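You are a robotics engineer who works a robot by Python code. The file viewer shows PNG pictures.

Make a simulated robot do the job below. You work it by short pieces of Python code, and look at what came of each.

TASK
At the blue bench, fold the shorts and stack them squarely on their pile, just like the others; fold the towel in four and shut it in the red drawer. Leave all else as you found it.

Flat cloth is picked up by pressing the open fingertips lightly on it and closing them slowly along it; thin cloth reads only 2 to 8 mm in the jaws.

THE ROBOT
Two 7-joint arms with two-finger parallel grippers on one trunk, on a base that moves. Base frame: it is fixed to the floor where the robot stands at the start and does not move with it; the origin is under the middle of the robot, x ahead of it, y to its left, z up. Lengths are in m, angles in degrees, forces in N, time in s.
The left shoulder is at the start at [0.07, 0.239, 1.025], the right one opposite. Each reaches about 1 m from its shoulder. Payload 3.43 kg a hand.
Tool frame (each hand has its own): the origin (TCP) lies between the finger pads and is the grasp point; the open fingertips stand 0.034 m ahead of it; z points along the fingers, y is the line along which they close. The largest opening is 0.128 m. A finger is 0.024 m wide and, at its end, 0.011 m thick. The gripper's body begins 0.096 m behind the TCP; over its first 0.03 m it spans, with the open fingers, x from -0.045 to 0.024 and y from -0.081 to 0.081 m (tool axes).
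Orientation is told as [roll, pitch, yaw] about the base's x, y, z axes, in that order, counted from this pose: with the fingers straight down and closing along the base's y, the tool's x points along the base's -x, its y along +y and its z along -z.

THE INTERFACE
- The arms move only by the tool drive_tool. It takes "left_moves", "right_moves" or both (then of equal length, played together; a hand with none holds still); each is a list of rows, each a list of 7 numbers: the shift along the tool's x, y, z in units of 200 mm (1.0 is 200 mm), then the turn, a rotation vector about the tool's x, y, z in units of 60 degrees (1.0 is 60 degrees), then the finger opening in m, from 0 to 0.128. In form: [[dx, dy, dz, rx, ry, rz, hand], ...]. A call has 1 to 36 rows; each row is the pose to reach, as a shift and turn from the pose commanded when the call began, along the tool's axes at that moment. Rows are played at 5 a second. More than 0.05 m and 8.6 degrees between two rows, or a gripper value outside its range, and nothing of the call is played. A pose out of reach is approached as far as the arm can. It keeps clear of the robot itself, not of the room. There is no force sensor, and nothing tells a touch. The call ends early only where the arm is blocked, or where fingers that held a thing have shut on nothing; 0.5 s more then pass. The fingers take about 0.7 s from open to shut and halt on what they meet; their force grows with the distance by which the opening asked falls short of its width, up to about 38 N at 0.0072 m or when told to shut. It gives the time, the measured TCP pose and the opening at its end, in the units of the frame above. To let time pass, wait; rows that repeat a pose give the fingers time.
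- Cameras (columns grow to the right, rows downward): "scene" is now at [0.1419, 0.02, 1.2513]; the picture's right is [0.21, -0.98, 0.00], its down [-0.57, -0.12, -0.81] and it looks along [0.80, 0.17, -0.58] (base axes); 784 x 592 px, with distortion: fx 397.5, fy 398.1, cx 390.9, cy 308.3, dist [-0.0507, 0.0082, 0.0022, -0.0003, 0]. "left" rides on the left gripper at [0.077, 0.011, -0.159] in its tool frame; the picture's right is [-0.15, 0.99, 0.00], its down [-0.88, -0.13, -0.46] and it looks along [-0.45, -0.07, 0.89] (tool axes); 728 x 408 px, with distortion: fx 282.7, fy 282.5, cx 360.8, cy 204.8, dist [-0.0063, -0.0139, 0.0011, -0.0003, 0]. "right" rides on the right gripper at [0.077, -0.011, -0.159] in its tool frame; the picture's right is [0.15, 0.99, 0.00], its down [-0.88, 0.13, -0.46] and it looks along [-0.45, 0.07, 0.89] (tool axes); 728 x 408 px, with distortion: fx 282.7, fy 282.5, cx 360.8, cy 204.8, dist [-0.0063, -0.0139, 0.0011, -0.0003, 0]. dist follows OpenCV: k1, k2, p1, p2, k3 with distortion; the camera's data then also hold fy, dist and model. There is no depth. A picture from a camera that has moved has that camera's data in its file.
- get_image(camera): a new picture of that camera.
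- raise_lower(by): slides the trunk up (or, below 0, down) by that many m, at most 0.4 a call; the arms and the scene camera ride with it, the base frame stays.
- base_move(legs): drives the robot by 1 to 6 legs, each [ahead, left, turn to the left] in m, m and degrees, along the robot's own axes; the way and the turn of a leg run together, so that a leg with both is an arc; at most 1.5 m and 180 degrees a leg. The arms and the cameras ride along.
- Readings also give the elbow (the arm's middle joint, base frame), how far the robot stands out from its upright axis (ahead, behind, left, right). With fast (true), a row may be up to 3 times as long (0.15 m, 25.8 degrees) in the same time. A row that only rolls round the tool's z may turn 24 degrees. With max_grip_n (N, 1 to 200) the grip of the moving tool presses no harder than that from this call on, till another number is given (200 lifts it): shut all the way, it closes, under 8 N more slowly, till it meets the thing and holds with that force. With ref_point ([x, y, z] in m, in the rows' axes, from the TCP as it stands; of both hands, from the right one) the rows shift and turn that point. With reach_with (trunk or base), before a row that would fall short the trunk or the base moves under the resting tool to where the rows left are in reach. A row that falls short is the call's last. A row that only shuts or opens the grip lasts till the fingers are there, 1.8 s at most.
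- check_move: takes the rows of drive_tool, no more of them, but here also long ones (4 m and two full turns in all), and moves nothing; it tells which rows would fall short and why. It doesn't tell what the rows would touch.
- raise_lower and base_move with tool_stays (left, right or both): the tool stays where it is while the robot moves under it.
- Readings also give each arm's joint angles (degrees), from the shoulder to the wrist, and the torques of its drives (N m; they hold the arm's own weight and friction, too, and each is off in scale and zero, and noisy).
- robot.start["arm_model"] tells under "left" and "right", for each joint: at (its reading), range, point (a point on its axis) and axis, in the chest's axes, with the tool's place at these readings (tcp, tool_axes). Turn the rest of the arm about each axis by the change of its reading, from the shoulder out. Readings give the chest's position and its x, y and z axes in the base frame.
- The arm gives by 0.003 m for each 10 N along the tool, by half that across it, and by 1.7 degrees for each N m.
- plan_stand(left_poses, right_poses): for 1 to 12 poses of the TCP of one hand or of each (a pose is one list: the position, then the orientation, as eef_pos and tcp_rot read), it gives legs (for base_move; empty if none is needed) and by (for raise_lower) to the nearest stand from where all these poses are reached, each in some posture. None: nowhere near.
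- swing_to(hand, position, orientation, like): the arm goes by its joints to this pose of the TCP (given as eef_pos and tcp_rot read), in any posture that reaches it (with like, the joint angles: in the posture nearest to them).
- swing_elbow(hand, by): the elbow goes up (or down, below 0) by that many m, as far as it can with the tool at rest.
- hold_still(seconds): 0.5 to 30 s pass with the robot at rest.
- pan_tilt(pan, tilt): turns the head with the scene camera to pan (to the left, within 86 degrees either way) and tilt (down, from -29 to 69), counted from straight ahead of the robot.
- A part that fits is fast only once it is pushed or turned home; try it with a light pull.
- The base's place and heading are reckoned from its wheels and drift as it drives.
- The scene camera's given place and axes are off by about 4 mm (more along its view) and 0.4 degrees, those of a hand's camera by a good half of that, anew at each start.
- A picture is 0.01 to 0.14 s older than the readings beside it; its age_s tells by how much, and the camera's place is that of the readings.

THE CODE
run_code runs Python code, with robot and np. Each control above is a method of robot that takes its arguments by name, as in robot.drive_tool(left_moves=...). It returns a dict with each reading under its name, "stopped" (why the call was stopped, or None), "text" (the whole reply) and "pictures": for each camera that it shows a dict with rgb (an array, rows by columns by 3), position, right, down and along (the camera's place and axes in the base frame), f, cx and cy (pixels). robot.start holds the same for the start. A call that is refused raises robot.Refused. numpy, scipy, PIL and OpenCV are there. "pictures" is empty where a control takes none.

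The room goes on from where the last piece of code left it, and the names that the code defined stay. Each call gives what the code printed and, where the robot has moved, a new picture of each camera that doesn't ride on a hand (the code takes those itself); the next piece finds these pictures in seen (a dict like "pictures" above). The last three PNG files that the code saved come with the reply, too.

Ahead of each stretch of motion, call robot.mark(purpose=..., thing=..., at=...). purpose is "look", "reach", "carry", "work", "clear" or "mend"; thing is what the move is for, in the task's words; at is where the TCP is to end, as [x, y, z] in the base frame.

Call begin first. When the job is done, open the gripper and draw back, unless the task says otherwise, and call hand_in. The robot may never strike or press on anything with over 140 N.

Request:
begin()

```text
The code runs in /workdir/runs/start0.
time_s: 0.0
left_eef_pos: [0.4451, 0.3552, 0.871]
left_tcp_rot: [0.0, 0.0, -0.1]
left_width: 0.1281
left_joint angles: [100.1, 69.2, -86.8, 129.0, 100.6, -97.5, 60.6]
left_joint torques: [16.48, -3.04, 9.31, -0.69, 0.08, 0.04, 0.01]
left_elbow: [0.25, 0.628, 1.059]
right_eef_pos: [0.6233, -0.0398, 0.9152]
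right_tcp_rot: [-0.1, 0.1, 0.0]
right_width: 0.1281
right_joint angles: [100.4, 18.5, -85.7, 88.3, -80.5, 97.8, -109.2]
right_joint torques: [27.25, 3.13, 10.36, 0.78, 0.29, -0.38, 0.07]
right_elbow: [0.479, -0.3449, 1.103]
trunk travel left (down, up): [-0.505, 0.435]
robot x, y, heading: [-0.0004, -0.0044, 0.1]
stands out: [0.67, 0.3, 0.7, 0.41]
chest position: [0.004, 0.0014, 1.0249]
chest axes: [[1.0, 0.0, -0.0039], [0.0, 1.0, -0.0014], [0.0039, 0.0014, 1.0]]
head pan, tilt: [11.9, 35.3]
at 0 s; pictures: scene
```

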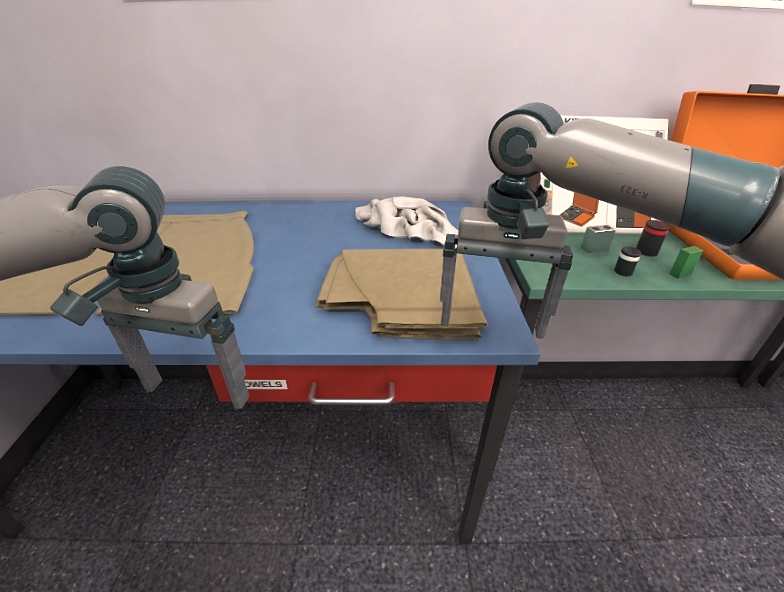

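```python
import json
s=robot.start
for k,v in s.items():
    if k!='pictures': print(k, v if k!='text' else '')
print({k:(v if k!='rgb' else v.shape) for k,v in s['pictures']['scene'].items()})
from PIL import Image
for c in ['left','right']:
    r=robot.get_image(camera=c)
    p=r['pictures'][c]
    print({k:(v if k!='rgb' else v.shape) for k,v in p.items()})
    Image.fromarray(p['rgb']).save(f'{c}0.png')
Image.fromarray(s['pictures']['scene']['rgb']).resize((1568,1184),Image.LANCZOS).save('scene0.png')
```

```text
stopped None
text 
time_s 0.0
left_eef_pos [0.4451, 0.3552, 0.871]
left_tcp_rot [0.0, 0.0, -0.1]
left_width 0.1281
left_joint angles [100.1, 69.2, -86.8, 129.0, 100.6, -97.5, 60.6]
left_joint torques [16.48, -3.04, 9.31, -0.69, 0.08, 0.04, 0.01]
left_elbow [0.25, 0.628, 1.059]
right_eef_pos [0.6233, -0.0398, 0.9152]
right_tcp_rot [-0.1, 0.1, 0.0]
right_width 0.1281
right_joint angles [100.4, 18.5, -85.7, 88.3, -80.5, 97.8, -109.2]
right_joint torques [27.25, 3.13, 10.36, 0.78, 0.29, -0.38, 0.07]
right_elbow [0.479, -0.3449, 1.103]
trunk travel left (down, up) [-0.505, 0.435]
robot x, y, heading [-0.0004, -0.0044, 0.1]
stands out [0.67, 0.3, 0.7, 0.41]
chest position [0.004, 0.0014, 1.0249]
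chest axes [[1.0, 0.0, -0.0039], [0.0, 1.0, -0.0014], [0.0039, 0.0014, 1.0]]
head pan, tilt [11.9, 35.3]
arm_model {'left': {'at': [100.14, 69.16, -86.77, 129.0, 100.63, -97.49, 60.56], 'range': [[-66.0, 170.0], [-23.0, 147.0], [-147.0, 147.0], [2.0, 144.0], [-164.0, 164.0], [-115.0, 115.0], [-172.0, 172.0]], 'point': [[0.066, 0.1619, 0.0008], [0.066, 0.238, 0.0009], [0.1109, 0.3581, 0.0093], [0.2455, 0.6268, 0.0362], [0.3253, 0.5501, 0.0566], [0.4363, 0.3522, 0.0869], [0.4368, 0.3524, 0.0319]], 'axis': [[0.0, -1.0, -0.0014], [-0.1799, -0.0013, 0.9837], [-0.35, -0.9345, -0.0653], [0.2315, -0.0188, -0.9727], [-0.4852, 0.8644, -0.1321], [-0.8714, -0.4904, -0.0083], [-0.0081, -0.0026, 1.0]], 'slides': [False, False, False, False, False, False, False], 'tcp': [0.4383, 0.3528, -0.1491], 'tool_axes': [[-1.0, 0.0013, -0.0081], [0.0012, 1.0, 0.0026], [0.0081, 0.0026, -1.0]]}, 'right': {'at': [100.36, 18.53, -85.65, 88.3, -80.47, 97.79, -109.17], 'range': [[-66.0, 170.0], [-23.0, 147.0], [-147.0, 147.0], [2.0, 144.0], [-164.0, 164.0], [-115.0, 115.0], [-172.0, 172.0]], 'point': [[0.066, -0.1647, 0.0004], [0.066, -0.2408, 0.0003], [0.1857, -0.2817, 0.0226], [0.475, -0.3462, 0.0791], [0.5401, -0.2567, 0.0996], [0.6145, -0.0426, 0.1314], [0.6148, -0.0425, 0.0764]], 'axis': [[0.0, -1.0, -0.0014], [0.1836, 0.0013, -0.983], [0.932, -0.318, 0.1737], [-0.2068, -0.0732, 0.9756], [0.325, 0.9354, 0.1391], [-0.9443, 0.3289, -0.0057], [0.0066, 0.0015, -1.0]], 'slides': [False, False, False, False, False, False, False], 'tcp': [0.616, -0.0423, -0.1046], 'tool_axes': [[-1.0, 0.0005, -0.0066], [0.0005, 1.0, 0.0015], [0.0066, 0.0015, -1.0]]}}
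{'position': array([0.1419, 0.02  , 1.2513]), 'right': array([ 2.057e-01, -9.786e-01,  5.000e-04]), 'down': array([-0.569 , -0.12  , -0.8135]), 'along': array([ 0.7962,  0.167 , -0.5815]), 'f': 397.5, 'cx': 390.9, 'cy': 308.3, 'fy': 398.1, 'dist': array([-0.0507,  0.0082,  0.0022, -0.0003,  0.    ]), 'model': 'radial', 'age_s': 0.052, 'rgb': (592, 784, 3)}
{'position': array([0.3686, 0.3669, 1.0306]), 'right': array([ 1.471e-01,  9.891e-01, -7.000e-04]), 'down': array([ 0.88  , -0.1305,  0.4568]), 'along': array([ 0.4517, -0.0678, -0.8896]), 'f': 282.7, 'cx': 360.8, 'cy': 204.8, 'fy': 282.5, 'dist': array([-0.0063, -0.0139,  0.0011, -0.0003,  0.    ]), 'model': 'radial', 'age_s': 0.031, 'rgb': (408, 728, 3)}
{'position': array([ 0.5474, -0.051 ,  1.074 ]), 'right': array([-0.1462,  0.9893, -0.0017]), 'down': array([0.8809, 0.1309, 0.4548]), 'along': array([ 0.4502,  0.0649, -0.8906]), 'f': 282.7, 'cx': 360.8, 'cy': 204.8, 'fy': 282.5, 'dist': array([-0.0063, -0.0139,  0.0011, -0.0003,  0.    ]), 'model': 'radial', 'age_s': 0.052, 'rgb': (408, 728, 3)}
at 0 s; pictures: left0.png, right0.png, scene0.png
```

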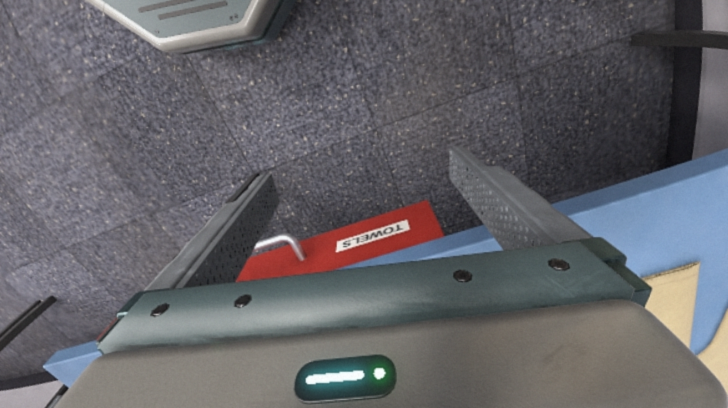

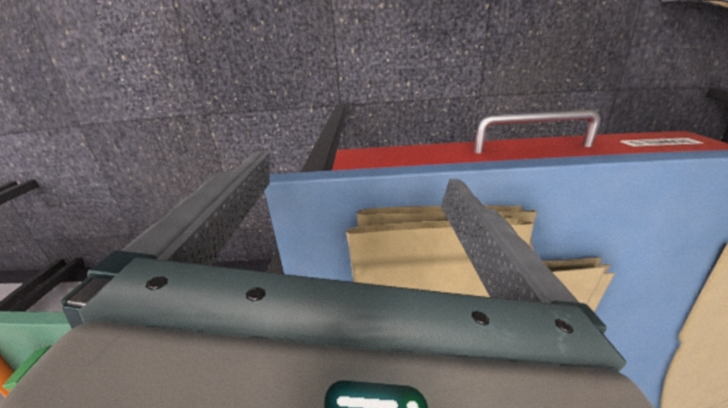

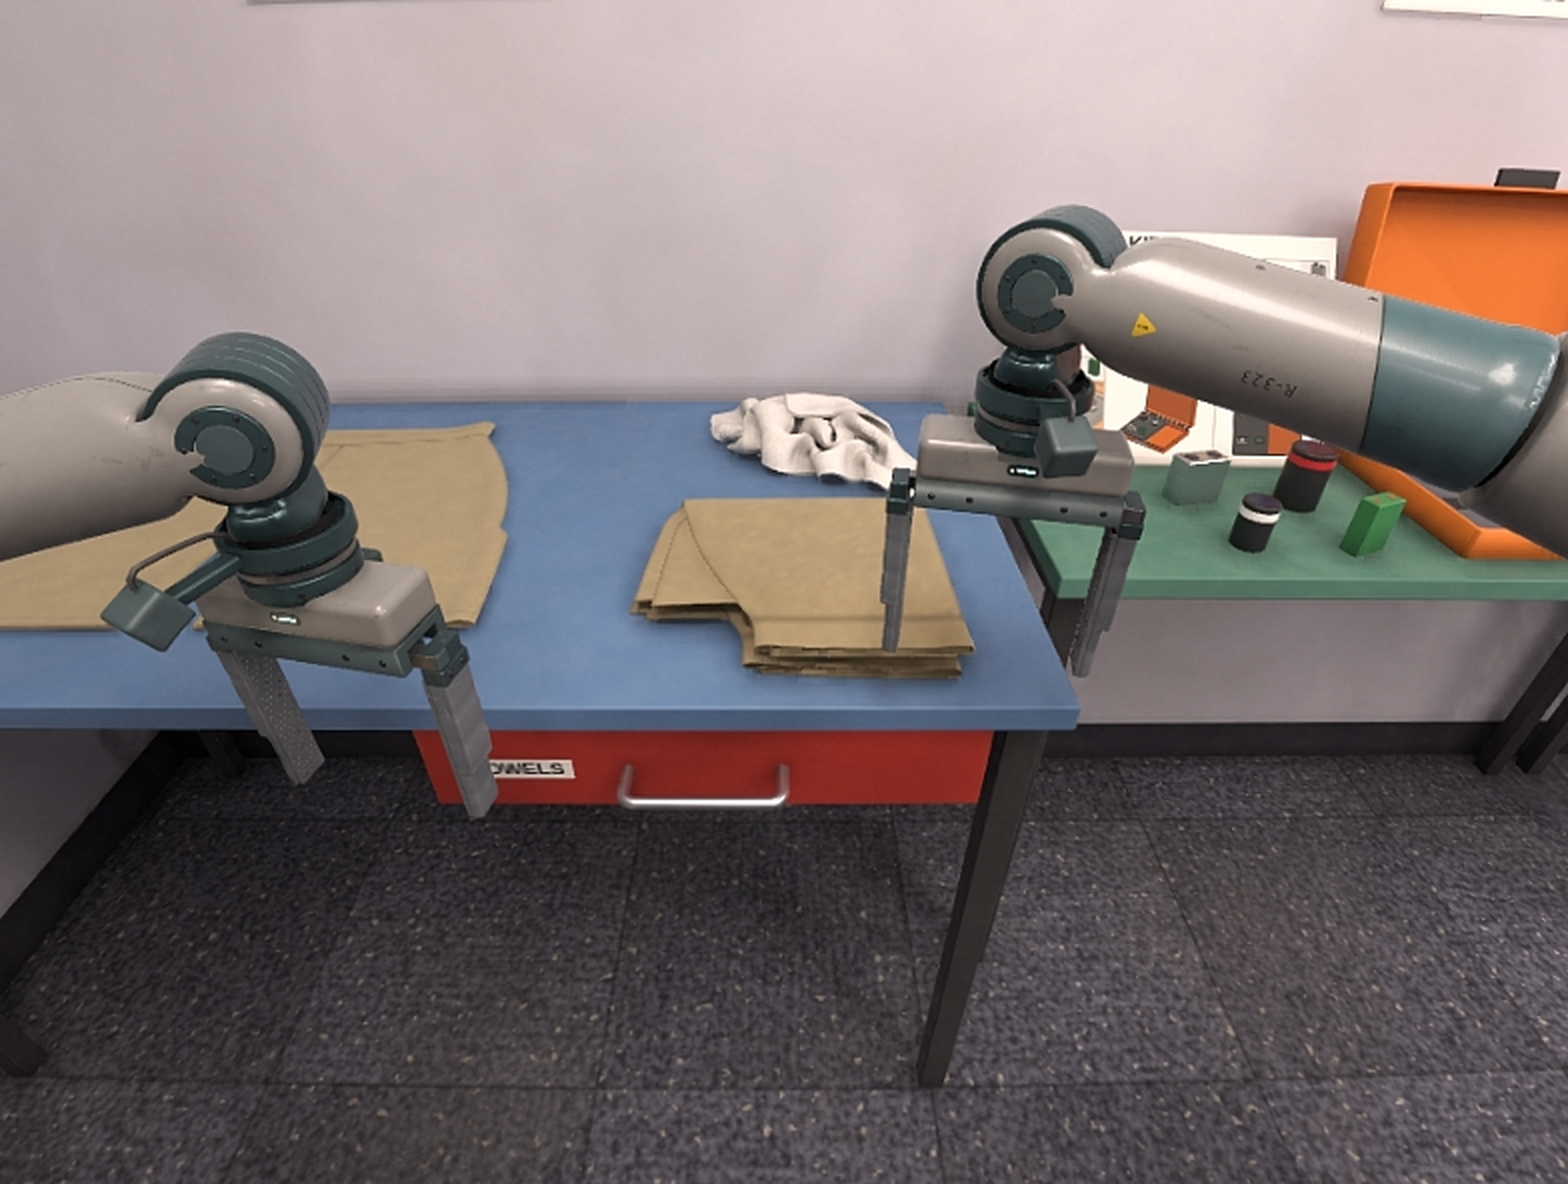

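```python
import cv2
from scipy.spatial.transform import Rotation as Rot
def KD(p): return np.array([[p['f'],0,p['cx']],[0,p.get('fy',p['f']),p['cy']],[0,0,1.]]), np.array(p['dist'],float)
def CR(p):
    M=np.array([p['right'],p['down'],p['along']],float).T
    u,_,vt=np.linalg.svd(M); return u@vt
def ray(p,uv):
    K,D=KD(p)
    n=cv2.undistortPointsIter(np.array([[uv]],float),K,D,None,None,(cv2.TERM_CRITERIA_COUNT|cv2.TERM_CRITERIA_EPS,50,1e-9))[0,0]
    d=CR(p)@np.array([n[0],n[1],1.]); return np.array(p['position'],float), d/np.linalg.norm(d)
def onz(p,uv,z):
    o,d=ray(p,uv); return o+d*(z-o[2])/d[2]
def proj(p,X):
    K,D=KD(p); X=np.atleast_2d(np.array(X,float))
    Xc=(X-np.array(p['position']))@CR(p)
    uv,_=cv2.projectPoints(Xc.reshape(-1,1,3),np.zeros(3),np.zeros(3),K,D)
    return uv[:,0,:]
def tri(*pairs):
    A=np.zeros((3,3));b=np.zeros(3);rs=[]
    for p,uv in pairs:
        o,d=ray(p,uv);M=np.eye(3)-np.outer(d,d);A+=M;b+=M@o;rs.append((o,M))
    X=np.linalg.solve(A,b)
    return X,[round(float(np.linalg.norm(M@(X-o))),4) for o,M in rs]
def crop(p,box,name,k=4):
    im=Image.fromarray(p['rgb']).crop(box); im=im.resize((im.width*k,im.height*k),Image.BICUBIC); im.save(name)
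np.set_printoptions(precision=4,suppress=True)
S0=s['pictures']['scene']
L0=robot.get_image(camera='left')['pictures']['left'];R0=robot.get_image(camera='right')['pictures']['right']
crop(S0,(300,230,560,420),'a.png',5)
crop(R0,(250,90,650,310),'b.png',4)
crop(L0,(30,180,728,408),'c.png',2)
```

```text
at 0 s; pictures: a.png, b.png, c.png
```

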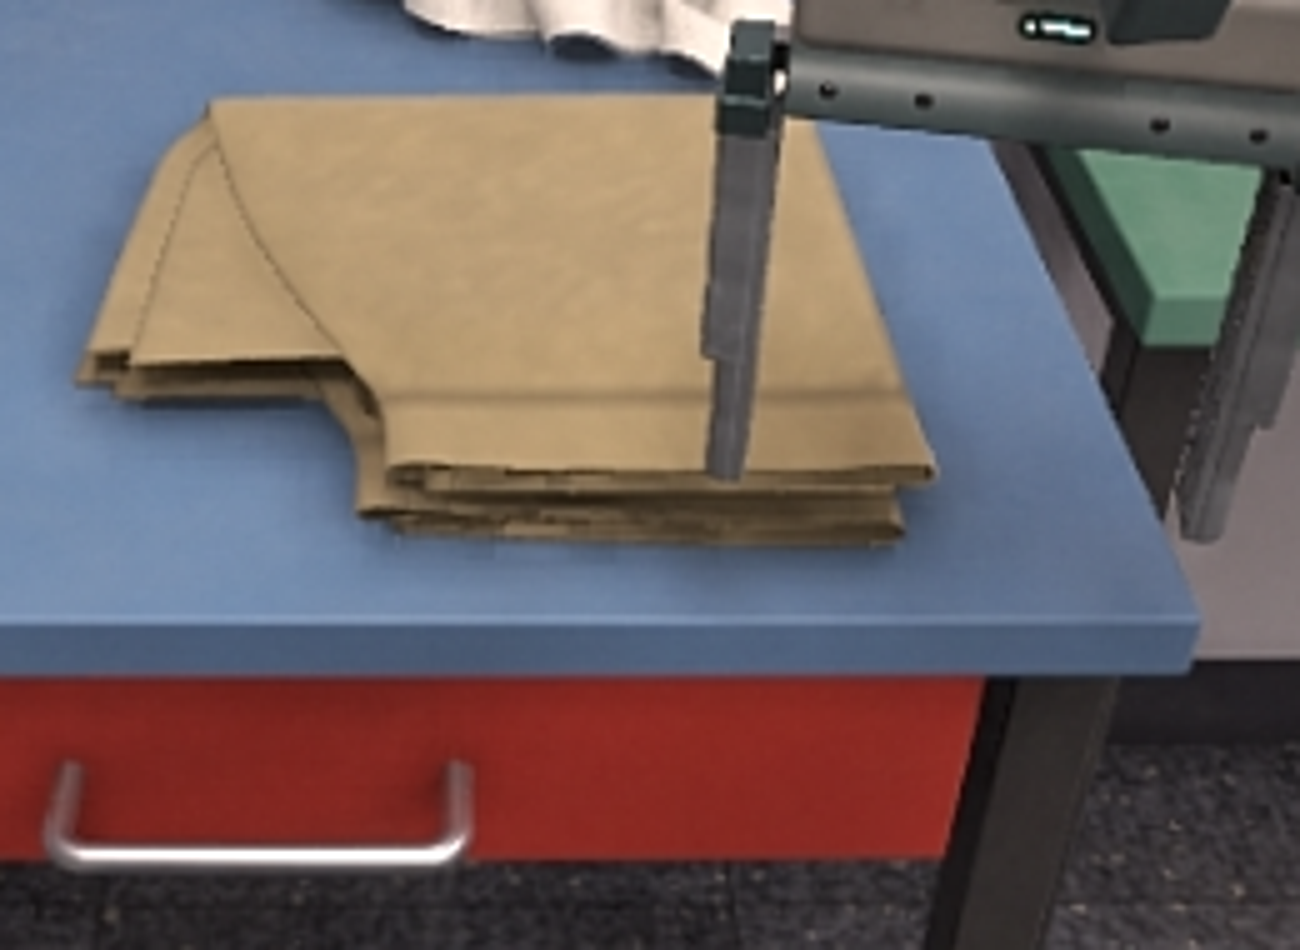

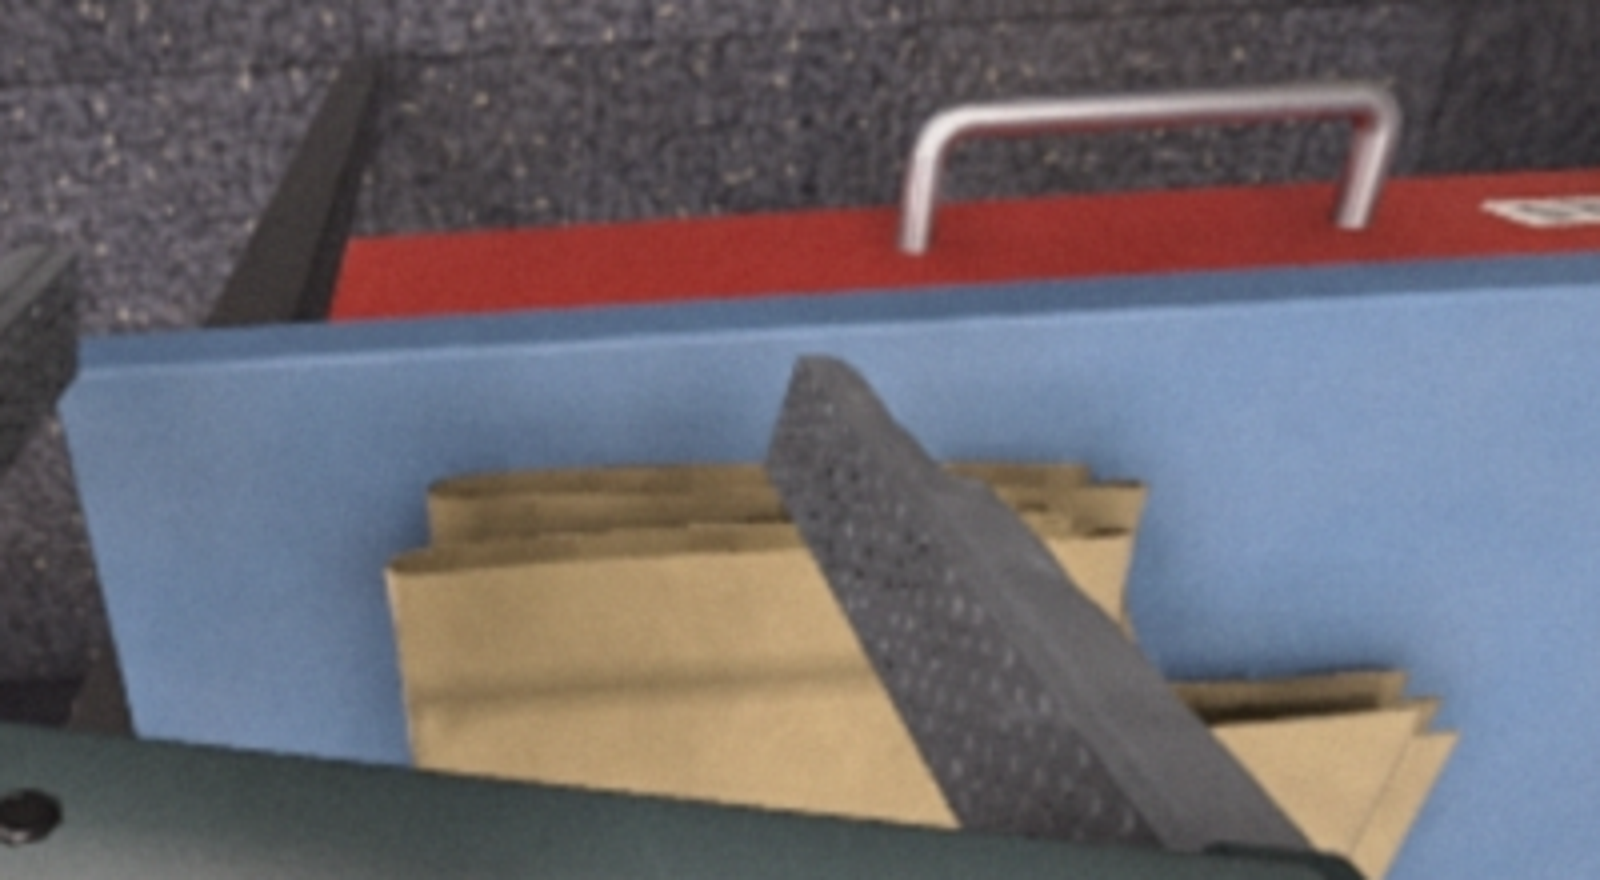

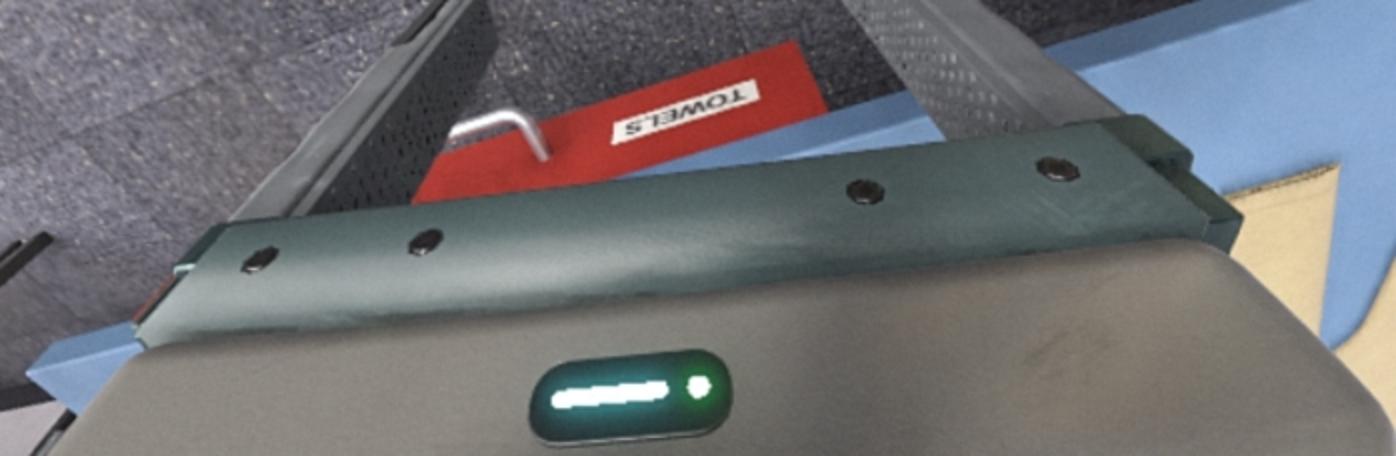

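```python
def cv(box,k): return lambda X,Y:(box[0]+X/k-0.5,box[1]+Y/k-0.5)
a=cv((300,230),5);b=cv((250,90),4);c=cv((30,180),2)
print('corner top',tri((S0,a(1200,620)),(L0,c(27,374))))
print('corner top',tri((S0,a(1200,620)),(R0,b(55,385))))
print('corner bot',tri((S0,a(1190,672)),(L0,c(52,342)),(R0,b(78,338))))
print('handle r root',tri((S0,a(459,767)),(R0,b(912,250))))
print('handle l root',tri((S0,a(73,767)),(R0,b(1352,225)),(L0,c(545,158))))
print('handle r bend',tri((S0,a(452,848)),(R0,b(935,128))))
print('handle l bend',tri((S0,a(62,850)),(R0,b(1382,103)),(L0,c(517,119))))
print('pile top corner',tri((S0,a(937,468)),(R0,b(388,568))))
print('pile low corner',tri((S0,a(903,540)),(R0,b(430,488))))
print('pile top leg corner',tri((S0,a(130,366)),(R0,b(1418,708))))
print('drawer br',tri((S0,a(940,858)),(R0,b(350,238))))
print('drawer bl',tri((S0,(438/2-.5,803/2-.5)),(L0,c(797,40))))
```

```text
corner top (array([ 0.6698, -0.1213,  0.8064]), [0.0038, 0.0038])
corner top (array([ 0.673 , -0.1268,  0.8102]), [0.0057, 0.0057])
corner bot (array([ 0.6729, -0.1298,  0.7794]), [0.0074, 0.0055, 0.0059])
handle r root (array([0.6302, 0.1163, 0.7263]), [0.0069, 0.0069])
handle l root (array([0.5992, 0.2528, 0.724 ]), [0.0083, 0.0048, 0.0048])
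handle r bend (array([0.5923, 0.1106, 0.7269]), [0.0069, 0.0069])
handle l bend (array([0.5626, 0.2429, 0.7249]), [0.0071, 0.005, 0.0029])
pile top corner (array([ 0.7031, -0.037 ,  0.8331]), [0.0064, 0.0064])
pile low corner (array([ 0.6919, -0.0286,  0.8088]), [0.0061, 0.0061])
pile top leg corner (array([0.7194, 0.2659, 0.8182]), [0.0053, 0.0053])
drawer br (array([ 0.6621, -0.0608,  0.6874]), [0.0077, 0.0077])
drawer bl (array([0.5491, 0.4292, 0.6947]), [0.0045, 0.0045])
at 0 s; pictures: none, as the robot has not moved
```

```python
from PIL import ImageDraw
def ortho(p,z,xr,yr,name=None,res=0.001,th=0.0,org=(0,0),grid=0.05,pts=None):
    # picture up = +a (turned th), left = +b
    xs=np.arange(xr[1],xr[0],-res);ys=np.arange(yr[1],yr[0],-res)
    A,B=np.meshgrid(xs,ys,indexing='ij')
    ct,st=np.cos(np.radians(th)),np.sin(np.radians(th))
    X=org[0]+A*ct-B*st;Y=org[1]+A*st+B*ct
    P=np.stack([X,Y,np.full_like(X,z)],-1).reshape(-1,3)
    Xc=(P-np.array(p['position']))@CR(p)
    K,D=KD(p)
    x=Xc[:,0]/Xc[:,2];y=Xc[:,1]/Xc[:,2];r2=x*x+y*y
    f=1+D[0]*r2+D[1]*r2**2+D[4]*r2**3
    xd=x*f+2*D[2]*x*y+D[3]*(r2+2*x*x);yd=y*f+D[2]*(r2+2*y*y)+2*D[3]*x*y
    u=K[0,0]*xd+K[0,2];v=K[1,1]*yd+K[1,2]
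    bad=(Xc[:,2]<=0)|(r2>3.0);u[bad]=-10;v[bad]=-10
    im=cv2.remap(p['rgb'],u.reshape(A.shape).astype(np.float32),v.reshape(A.shape).astype(np.float32),cv2.INTER_CUBIC)
    raw=im.copy()
    if name:
        I=Image.fromarray(im);d=ImageDraw.Draw(I,'RGBA')
        if grid:
            for g in np.arange(np.ceil(xr[0]/grid)*grid,xr[1],grid):
                r=(xr[1]-g)/res;d.line([(0,r),(I.width,r)],fill=(255,255,0,55));d.text((2,r),f'{g:.2f}',fill=(255,255,255,255))
            for g in np.arange(np.ceil(yr[0]/grid)*grid,yr[1],grid):
                c_=(yr[1]-g)/res;d.line([(c_,0),(c_,I.height)],fill=(255,255,0,55));d.text((c_+2,2),f'{g:.2f}',fill=(255,255,255,255))
        if pts is not None:
            for q in pts:
                r=(xr[1]-q[0])/res;c_=(yr[1]-q[1])/res;d.ellipse([c_-3,r-3,c_+3,r+3],outline=(255,0,0,255))
        I.save(name)
    return raw
ortho(S0,0.808,(0.5,1.35),(-0.45,1.0),'a.png',th=12.3)
```

```text
at 0 s; pictures: a.png
```

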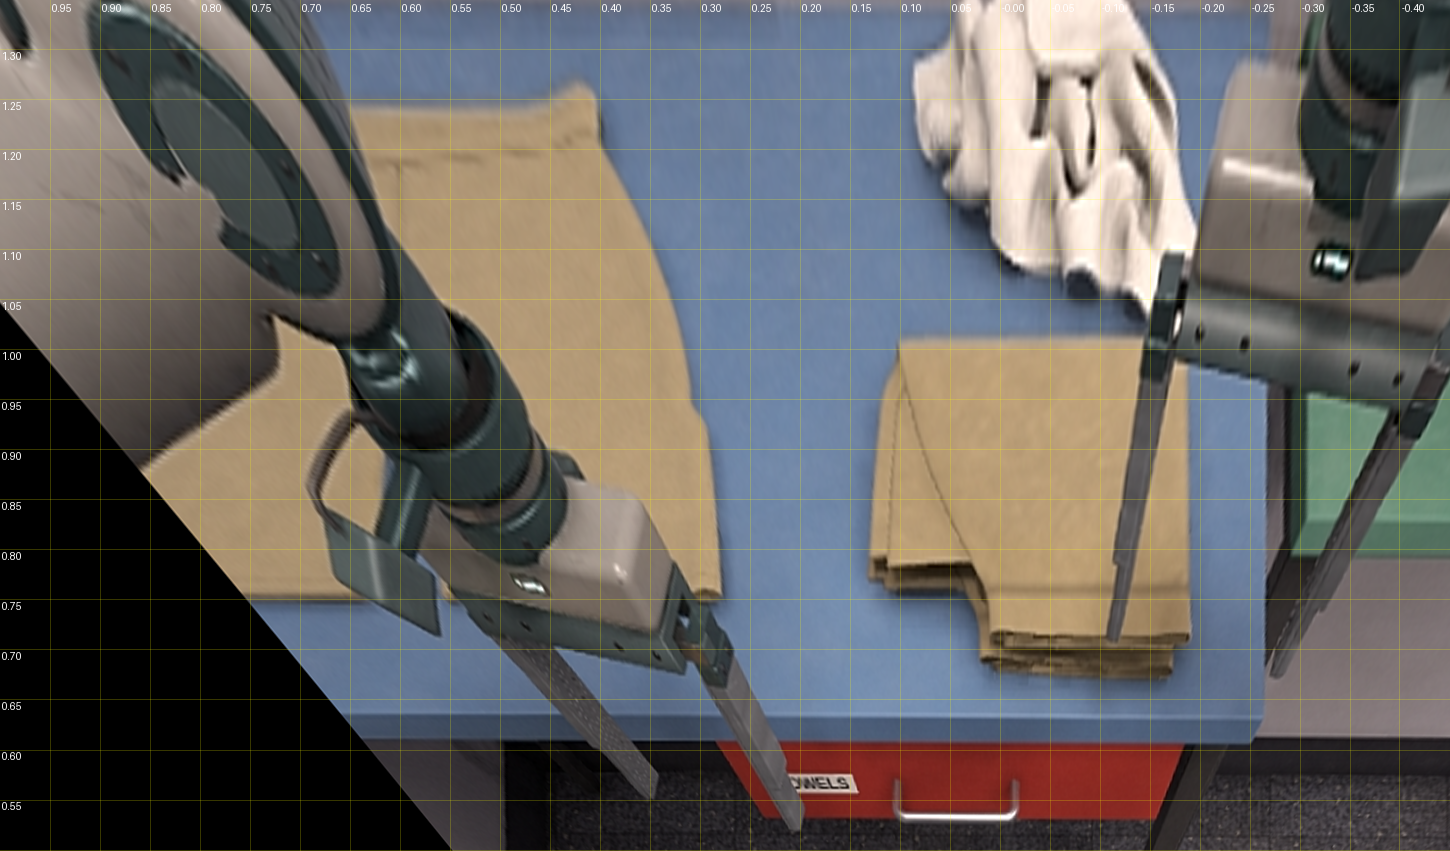

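```python
TH=12.2
def B(p):
    ct,st=np.cos(np.radians(TH)),np.sin(np.radians(TH));p=np.array(p,float)
    return np.array([p[0]*ct+p[1]*st,-p[0]*st+p[1]*ct,*p[2:]])
def W(q):
    ct,st=np.cos(np.radians(TH)),np.sin(np.radians(TH));q=np.array(q,float)
    return np.array([q[0]*ct-q[1]*st,q[0]*st+q[1]*ct,*q[2:]])
for uv in [(90,367),(0,480),(20,535),(466,542),(660,380)]:
    print(uv,B(onz(S0,uv,0)))
for uv in [(700,45),(640,38),(665,160)]:
    print(uv,B(onz(L0,uv,0)))
for uv in [(160,50),(270,40),(90,0)]:
    print(uv,onz(L0,uv,0.0),onz(L0,uv,0.2))
print(B(onz(L0,(699,263),0.81)))
```

```text
(90, 367) [1.4414 1.3644 0.    ]
(0, 480) [0.8786 1.3478 0.    ]
(20, 535) [0.6972 1.1365 0.    ]
(466, 542) [ 0.6898 -0.2398  0.    ]
(660, 380) [ 1.3474 -1.2063  0.    ]
(700, 45) [0.767  1.3754 0.    ]
(640, 38) [0.6813 1.1552 0.    ]
(665, 160) [1.1652 1.2727 0.    ]
(160, 50) [ 0.2379 -0.2715  0.    ] [ 0.2633 -0.1476  0.2   ]
(270, 40) [0.2679 0.0903 0.    ] [0.2875 0.1439 0.2   ]
(90, 0) [ 0.0634 -0.434   0.    ] [ 0.1226 -0.2786  0.2   ]
[0.7297 0.5441 0.81  ]
at 0 s; pictures: none, as the robot has not moved
```

```python
from scipy.optimize import least_squares
AM=s['arm_model']
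def fk(h,q):
    m=AM[h];R=np.eye(3);t=np.zeros(3);pts=[]
    for i in range(7):
        p=np.array(m['point'][i]);ax=np.array(m['axis'][i]);ax=ax/np.linalg.norm(ax)
        pts.append(R@p+t)
        Ri=Rot.from_rotvec(ax*np.radians(q[i]-m['at'][i])).as_matrix()
        t=R@(p-Ri@p)+t;R=R@Ri
    return R@np.array(m['tcp'])+t, R@np.array(m['tool_axes']).T, np.array(pts)
for h in ['left','right']:
    P=np.array(AM[h]['point']);print(np.linalg.norm(P[3]-P[1]),np.linalg.norm(P[5]-P[3]),np.linalg.norm(AM[h]['tcp']-P[5]))
R0T=np.diag([-1.,1,-1])
def rpy2R(r): return Rot.from_euler('xyz',r,degrees=True).as_matrix()@R0T
def R2rpy(R): return Rot.from_matrix(R@R0T.T).as_euler('xyz',degrees=True)
def ik(h,p,R,q0,w=0.002):
    rg=np.array(AM[h]['range'])
    q0=np.clip(q0,rg[:,0]+2.1,rg[:,1]-2.1)
    def f(q):
        pp,RR,_=fk(h,q)
        return np.r_[pp-p,0.3*Rot.from_matrix(RR@R.T).as_rotvec(),w*np.radians(q-q0)]
    r=least_squares(f,q0,bounds=(rg[:,0]+2,rg[:,1]-2),x_scale=50,max_nfev=60)
    return r.x,np.linalg.norm(r.fun[:6])
print(fk('left',s['left_joint angles'])[0], fk('left',[0,0,0,2,0,0,0]))
print(robot.plan_stand(left_poses=[[*W([1.23,0.42,0.84]),0,-30,12],[*W([1.23,0.77,0.84]),0,-30,12]],right_poses=[[*W([0.76,0.30,0.84]),0,0,12],[*W([0.76,0.88,0.84]),0,0,12]]))
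print(robot.plan_stand(right_poses=[[*W([1.23,0.42,0.84]),0,-30,12],[*W([1.23,0.77,0.84]),0,-30,12]],left_poses=[[*W([0.76,0.30,0.84]),0,0,12],[*W([0.76,0.88,0.84]),0,0,12]]))
print(rpy2R([0,-30,0]))
```

```text
0.4296880030906146 0.33820155233233334 0.2360092371073641
0.42965055568450045 0.33818412144865706 0.23600495757504755
[ 0.4381  0.3532 -0.1495] (array([ 0.09  ,  0.2393, -1.0009]), array([[-0.9993, -0.0002,  0.0388],
       [-0.    ,  1.    ,  0.0013],
       [-0.0388,  0.0012, -0.9993]]), array([[ 0.066 ,  0.1619,  0.0008],
       [ 0.066 ,  0.238 ,  0.0009],
       [ 0.0665,  0.2382, -0.1276],
       [ 0.1004,  0.2387, -0.4274],
       [ 0.0719,  0.2388, -0.5363],
       [ 0.0809,  0.239 , -0.7651],
       [ 0.083 ,  0.2391, -0.82  ]]))
{'stopped': None, 'text': 'legs: None\nby: None', 'legs': None, 'by': None, 'pictures': {}}
{'stopped': None, 'text': 'legs: None\nby: None', 'legs': None, 'by': None, 'pictures': {}}
[[-0.866  0.     0.5  ]
 [ 0.     1.     0.   ]
 [-0.5    0.    -0.866]]
at 0 s; pictures: scene
```

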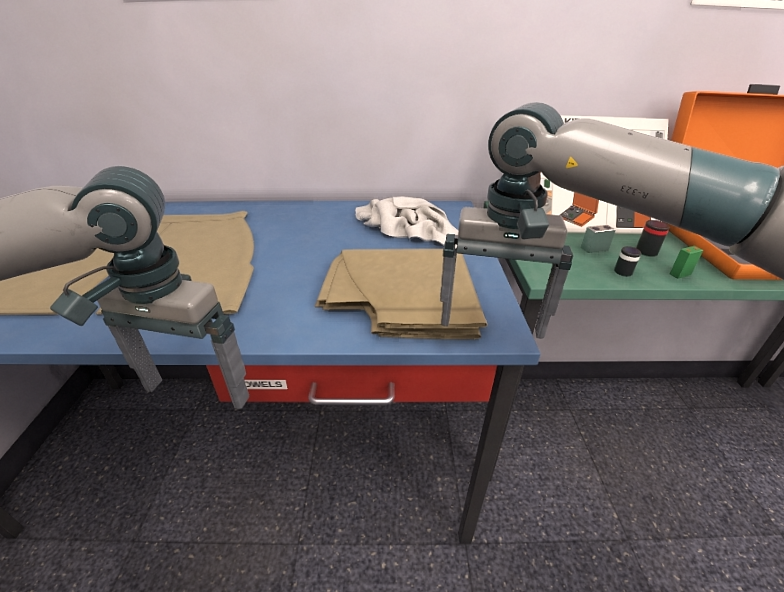

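```python
def ps(**k):
    r=robot.plan_stand(**k);print(r['text'].replace('\n',' '))
for pit in [0,-20,-30,-45]:
    print(pit)
    ps(left_poses=[[*W([1.23,0.42,0.84]),0,pit,12]])
    ps(left_poses=[[*W([1.23,0.42,0.84]),0,pit,12],[*W([1.23,0.77,0.84]),0,pit,12]])
    ps(right_poses=[[*W([1.23,0.42,0.84]),0,pit,12],[*W([1.23,0.77,0.84]),0,pit,12]])
ps(left_poses=[[*W([0.76,0.30,0.84]),0,0,12],[*W([0.76,0.88,0.84]),0,0,12]])
ps(right_poses=[[*W([0.76,0.30,0.84]),0,0,12],[*W([0.76,0.88,0.84]),0,0,12]])
```

```text
0
legs: [[0.45, 0.3, 0.0]] by: 0.0
legs: [[0.45, 0.45, 0.0]] by: 0.0
legs: [[0.45, 0.6, 0.0], [0.0, 0.0, 60.0]] by: 0.0
-20
legs: [[0.45, 0.15, 0.0]] by: 0.0
legs: [[0.45, 0.375, 0.0]] by: 0.0
legs: [[0.525, 0.675, 0.0], [0.0, 0.0, 15.0]] by: 0.0
-30
legs: [[0.375, 0.15, 0.0]] by: 0.0
legs: [[0.375, 0.375, 0.0]] by: 0.0
legs: [[0.525, 0.675, 0.0], [0.0, 0.0, 15.0]] by: 0.0
-45
legs: [[0.3, 0.225, 0.0]] by: 0.0
legs: [[0.375, 0.3, 0.0]] by: 0.0
legs: [[0.45, 0.675, 0.0], [0.0, 0.0, 15.0]] by: 0.0
legs: [[0.225, 0.225, 0.0]] by: 0.0
legs: [[0.075, 0.525, 0.0], [0.0, 0.0, 60.0]] by: 0.0
at 0 s; pictures: scene
```

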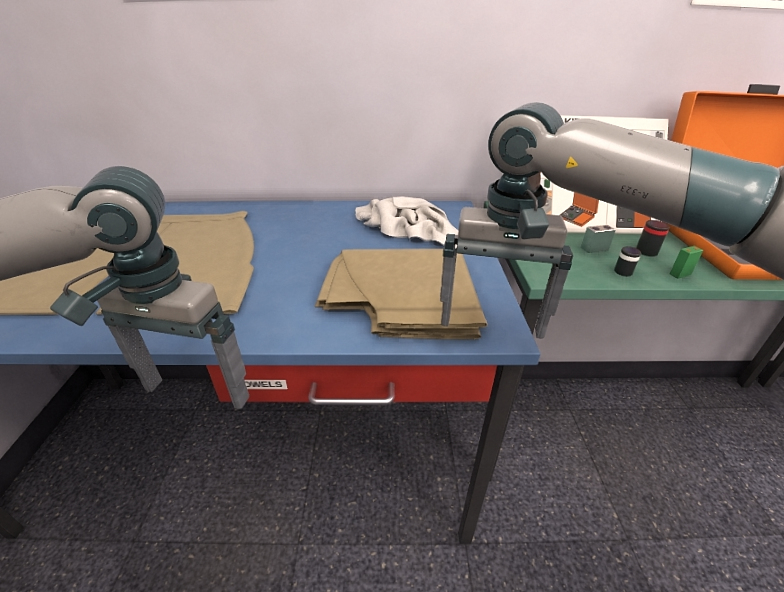

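```python
def Rz(d): return Rot.from_euler('z',d,degrees=True).as_matrix()
def Rx(d): return Rot.from_euler('x',d,degrees=True).as_matrix()
def Ry(d): return Rot.from_euler('y',d,degrees=True).as_matrix()
def segd(p1,q1,p2,q2):
    t=np.linspace(0,1,12)[:,None];A=p1+t*(q1-p1);Bq=p2+t*(q2-p2)
    return np.min(np.linalg.norm(A[:,None]-Bq[None],axis=2))
L1,L2,L3=0.4297,0.338,0.236
def elbow(sh,wr,side,up):
    d=wr-sh;n=np.linalg.norm(d)
    if n>0.755 or n<0.27: return None
    u=d/n;x=(L1**2-L2**2+n*n)/(2*n);r=np.sqrt(L1**2-x*x)
    o=np.cross([0,0,1],u)*side;o/=np.linalg.norm(o);v=np.cross(u,o)*side
    return sh+x*u+r*(np.cos(np.radians(up))*o+np.sin(np.radians(up))*v)
res=[]
for far in ['left','right']:
 for a0 in [0.36,0.40,0.44]:
  for b0 in np.arange(0.3,0.85,0.05):
   for hd in [-45,-30,-15,0,15,30,45]:
    for hz in [1.15,1.25,1.35]:
     for pit in [0,15,30]:
      ok=True;mind=9
      for t in np.linspace(0,1,7):
        ang=np.pi*t;roll=40*t
        F=np.array([1.22,0.59-0.17*np.cos(ang),0.84+0.13*np.sin(ang)]);N=np.array([0.77,0.59-0.29*np.cos(ang),0.84+0.2*np.sin(ang)])
        zF=Rx(-roll)@Ry(-pit)@np.array([0,0,-1.]);zN=Rx(-roll)@np.array([0,0,-1.])
        segs={}
        for h,side in [('left',1),('right',-1)]:
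            sh=np.array([a0,b0,hz])+Rz(hd)@np.array([0.07,0.24*side,0])
            P,z=(F,zF) if h==far else (N,zN)
            wr=P-L3*z;e=elbow(sh,wr,side,15)
            if e is None: ok=False;break
            segs[h]=[(sh,e),(e,wr),(wr,P)]
        if not ok:break
        for s1 in segs['left']:
            for s2 in segs['right']: mind=min(mind,segd(*s1,*s2))
      if ok: res.append((round(mind,3),far,a0,round(b0,2),hd,hz,pit))
res.sort(reverse=True)
for a0 in [0.36,0.40,0.44]:
  for pit in [0,15,30]:
    print([r for r in res if r[2]==a0 and r[6]==pit][:3])
```

```text
[]
[(np.float64(0.039), 'left', 0.36, np.float64(0.75), -45, 1.15, 15), (np.float64(0.021), 'right', 0.36, np.float64(0.6), 45, 1.15, 15)]
[(np.float64(0.104), 'left', 0.36, np.float64(0.8), -45, 1.25, 30), (np.float64(0.083), 'right', 0.36, np.float64(0.55), 45, 1.25, 30), (np.float64(0.081), 'right', 0.36, np.float64(0.5), 45, 1.15, 30)]
[(np.float64(0.025), 'left', 0.4, np.float64(0.75), -45, 1.15, 0), (np.float64(0.017), 'right', 0.4, np.float64(0.65), 45, 1.15, 0), (np.float64(0.017), 'left', 0.4, np.float64(0.7), -45, 1.15, 0)]
[(np.float64(0.096), 'left', 0.4, np.float64(0.75), -45, 1.25, 15), (np.float64(0.069), 'right', 0.4, np.float64(0.6), 45, 1.25, 15), (np.float64(0.042), 'left', 0.4, np.float64(0.8), -45, 1.15, 15)]
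[(np.float64(0.105), 'left', 0.4, np.float64(0.75), -30, 1.25, 30), (np.float64(0.103), 'left', 0.4, np.float64(0.8), -45, 1.25, 30), (np.float64(0.095), 'left', 0.4, np.float64(0.7), -30, 1.25, 30)]
[(np.float64(0.08), 'left', 0.44, np.float64(0.75), -45, 1.25, 0), (np.float64(0.062), 'right', 0.44, np.float64(0.6), 45, 1.25, 0), (np.float64(0.05), 'left', 0.44, np.float64(0.7), -45, 1.25, 0)]
[(np.float64(0.138), 'left', 0.44, np.float64(0.75), -45, 1.35, 15), (np.float64(0.122), 'right', 0.44, np.float64(0.6), 45, 1.35, 15), (np.float64(0.104), 'left', 0.44, np.float64(0.8), -45, 1.25, 15)]
[(np.float64(0.16), 'left', 0.44, np.float64(0.8), -45, 1.35, 30), (np.float64(0.142), 'right', 0.44, np.float64(0.55), 45, 1.35, 30), (np.float64(0.135), 'left', 0.44, np.float64(0.75), -45, 1.35, 30)]
at 0 s; pictures: none, as the robot has not moved
```

```python
robot.mark(purpose="look",thing="shorts on the blue bench",at=[0.445,0.355,1.07])
r=robot.raise_lower(by=0.2)
r=robot.pan_tilt(pan=0,tilt=61)
print(r['text'])
```

```text
time_s: 4.1
left_eef_pos: [0.4455, 0.3553, 1.0707]
left_tcp_rot: [-0.1, 0.0, -0.1]
left_width: 0.1281
left_joint angles: [100.8, 69.2, -87.3, 129.0, 100.9, -97.4, 60.6]
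left_joint torques: [16.29, -3.3, 9.05, -0.99, 0.0, 0.04, -0.05]
left_elbow: [0.249, 0.628, 1.259]
right_eef_pos: [0.6234, -0.04, 1.1153]
right_tcp_rot: [-0.1, 0.1, 0.0]
right_width: 0.1281
right_joint angles: [100.6, 18.6, -85.7, 88.3, -80.2, 97.9, -109.2]
right_joint torques: [27.33, 2.45, 10.34, 0.39, 0.3, -0.33, 0.1]
right_elbow: [0.479, -0.345, 1.302]
trunk travel left (down, up): [-0.705, 0.235]
robot x, y, heading: [-0.0004, -0.0044, 0.1]
stands out: [0.67, 0.3, 0.7, 0.41]
chest position: [0.0048, 0.0017, 1.2231]
chest axes: [[1.0, 0.0, -0.004], [0.0, 1.0, -0.0014], [0.004, 0.0014, 1.0]]
head pan, tilt: [0.0, 61.0]
at 4 s; pictures: scene
```

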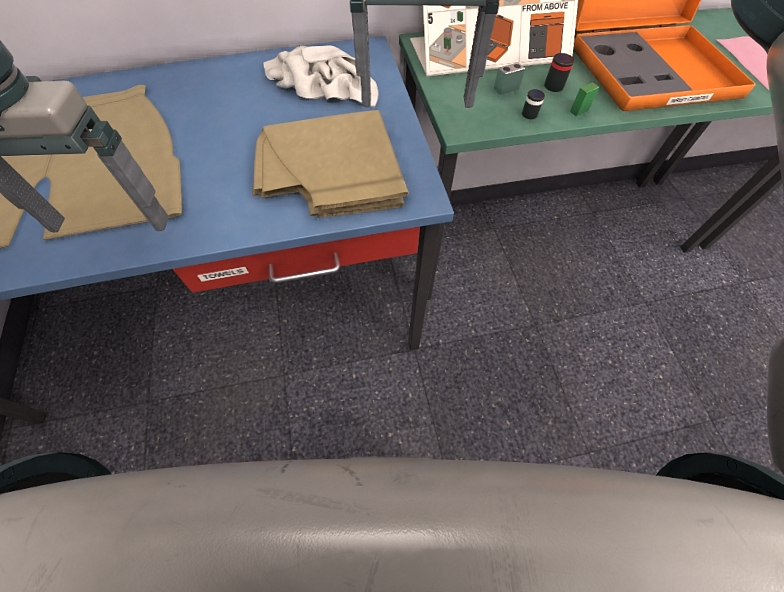

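```python
S1=seen['scene']
print({k:v for k,v in S1.items() if k!='rgb'})
ortho(S1,0.808,(0.5,1.4),(-0.35,1.0),'a.png',th=TH)
crop(S1,(230,30,470,240),'b.png',5)
```

```text
{'position': array([0.1218, 0.0019, 1.4143]), 'right': array([-0.0004, -1.    ,  0.0014]), 'down': array([-0.8762, -0.0003, -0.482 ]), 'along': array([ 0.482 , -0.0014, -0.8762]), 'f': 397.5, 'cx': 390.9, 'cy': 308.3, 'fy': 398.1, 'dist': array([-0.0507,  0.0082,  0.0022, -0.0003,  0.    ]), 'model': 'radial', 'age_s': 0.029}
at 4 s; pictures: a.png, b.png
```

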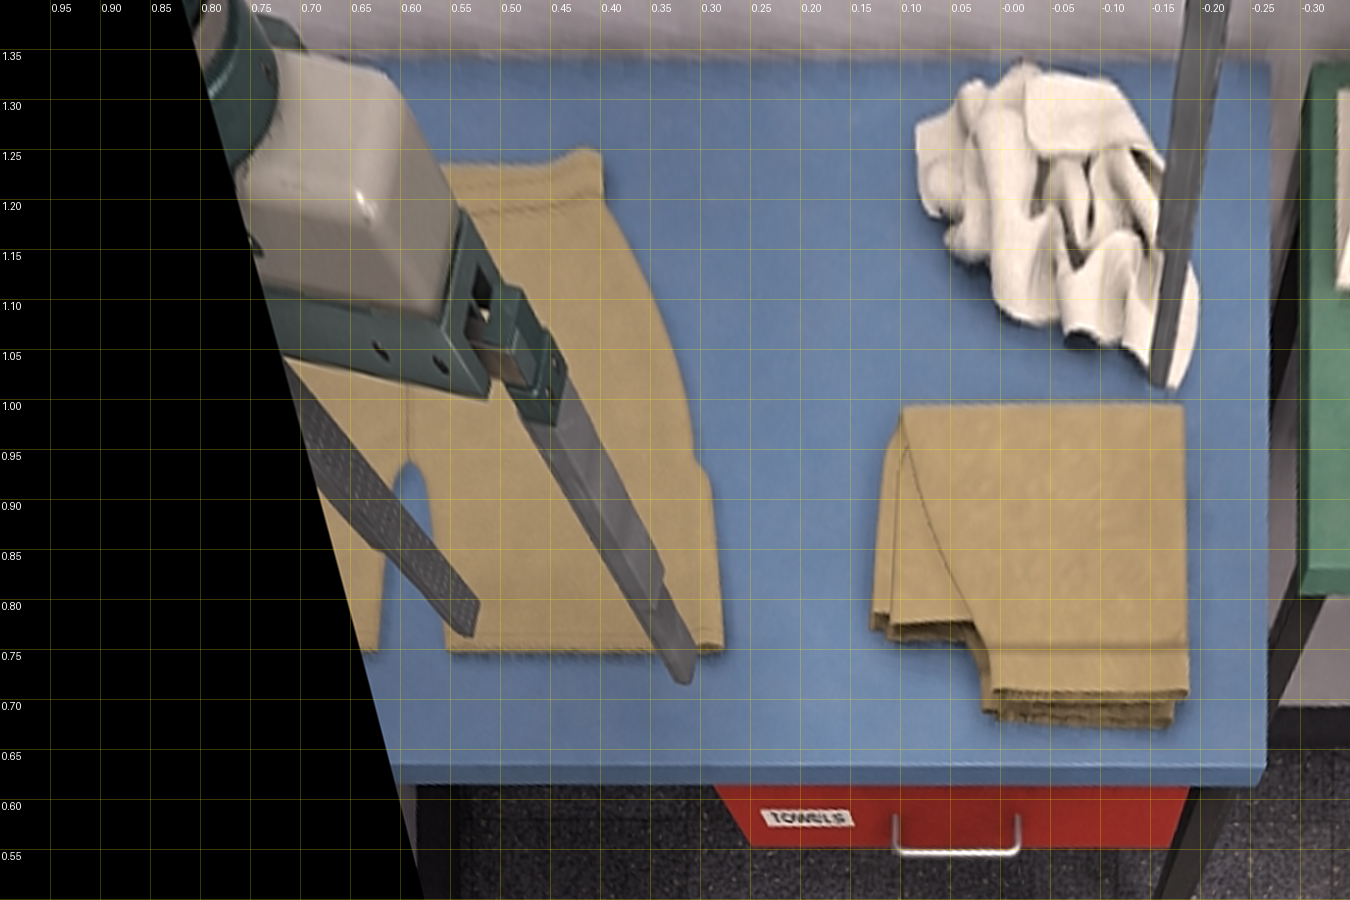

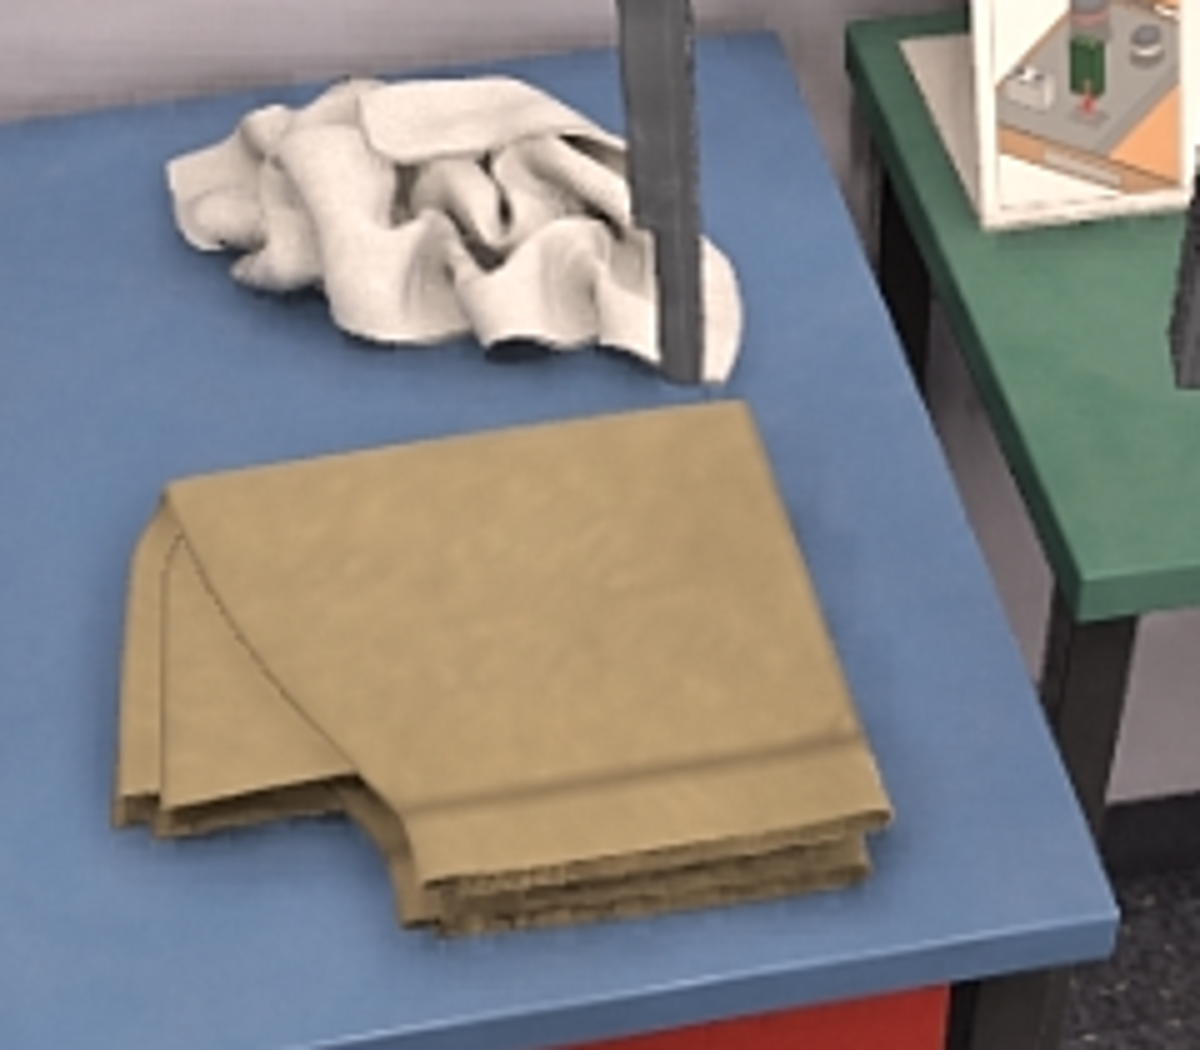

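```python
ST=dict(r)
def upd(r):
    global ST
    for k,v in r.items():
        if k!='pictures': ST[k]=v
    return r
def base_b():
    x,y,h=ST['robot x, y, heading'];q=B([x,y]);return np.array([q[0],q[1],h-TH])
def leg_to(a,b_,hd,cur=None):
    cur=base_b() if cur is None else cur
    d=(Rz(-cur[2])@np.array([a-cur[0],b_-cur[1],0]))[:2];t=np.radians(hd-cur[2])
    if abs(t)>1e-4:
        V=np.array([[np.sin(t),-(1-np.cos(t))],[1-np.cos(t),np.sin(t)]])/t;d=np.linalg.solve(V,d)
    return [float(d[0]),float(d[1]),float(np.degrees(t))]
def pose(h):
    return B(ST[h+'_eef_pos']), Rz(-TH)@rpy2R(ST[h+'_tcp_rot'])
def show():
    print('t',ST['time_s'],'stopped',ST['stopped'],'base',base_b(),'chest z',ST['chest position'][2])
    for h in ['left','right']:
        p,R=pose(h);print(h,p,'rpy',R2rpy(R).round(1),'w',ST[h+'_width'],'elbow',B(ST[h+'_elbow']).round(3),'\n   q',ST[h+'_joint angles'],'tau',ST[h+'_joint torques'])
def mark(purpose,thing,at): robot.mark(purpose=purpose,thing=thing,at=[float(x) for x in W(at)])
lg=leg_to(0.39,0.33,30);print(lg)
mark('reach','shorts',[0.95,0.61,1.115])
r=upd(robot.base_move(legs=[lg]));show();print(r['text'][:300])
```

```text
[0.44857438970894514, 0.27542235038180574, 42.1]
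t 10.3 stopped stopped in leg 1: the robot was blocked (the scanner: something stands in an arm's way); the commanded pose is now the measured one base [0.2008 0.1144 6.5   ] chest z 1.2231
left [0.603  0.5143 1.0709] rpy [-0.1  0.   6.2] w 0.1281 elbow [0.378 0.764 1.259] 
   q [100.8, 69.1, -87.2, 129.0, 101.0, -97.4, 60.6] tau [16.28, -3.02, 9.29, -0.93, 0.06, 0.02, 0.01]
right [0.8232 0.1414 1.1152] rpy [-0.1  0.1  6.3] w 0.1281 elbow [ 0.713 -0.178  1.302] 
   q [100.6, 18.5, -85.7, 88.3, -80.2, 97.9, -109.2] tau [27.27, 2.8, 10.38, 0.64, 0.32, -0.31, 0.1]
time_s: 10.3
left_eef_pos: [0.4807, 0.6301, 1.0709]
left_tcp_rot: [-0.1, 0.0, 18.4]
left_width: 0.1281
left_joint angles: [100.8, 69.1, -87.2, 129.0, 101.0, -97.4, 60.6]
left_joint torques: [16.28, -3.02, 9.29, -0.93, 0.06, 0.02, 0.01]
left_elbow: [0.208, 0.827, 1.259]
right_eef_pos: [0.7747, 0.3122
at 10 s; pictures: scene
```

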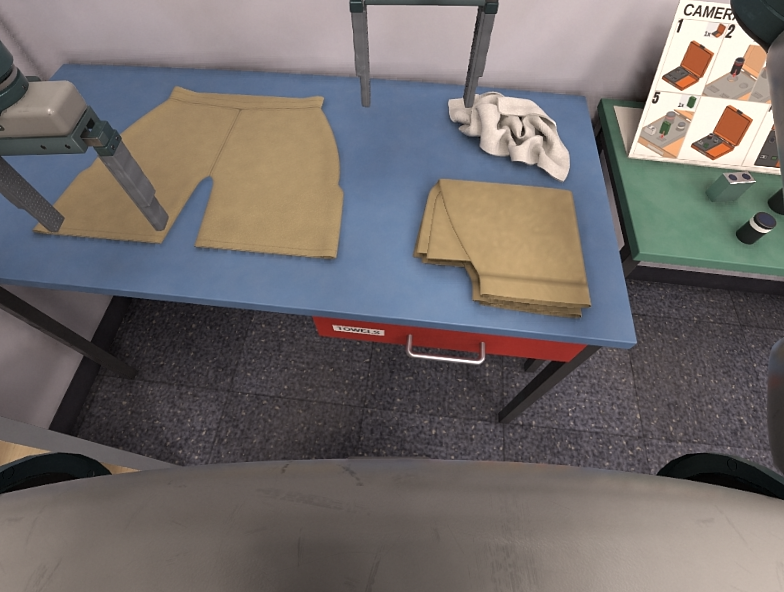

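```python
S2=seen['scene']
ortho(S2,0.808,(0.5,1.4),(-0.35,1.25),'a.png',th=TH)
p=robot.get_image(camera='left')['pictures']['left'];L2_=p;Image.fromarray(p['rgb']).save('b.png')
mark('look','room beside the blue bench',pose('left')[0])
r=upd(robot.pan_tilt(pan=75,tilt=35))
```

```text
at 12 s; pictures: scene, a.png, b.png
```

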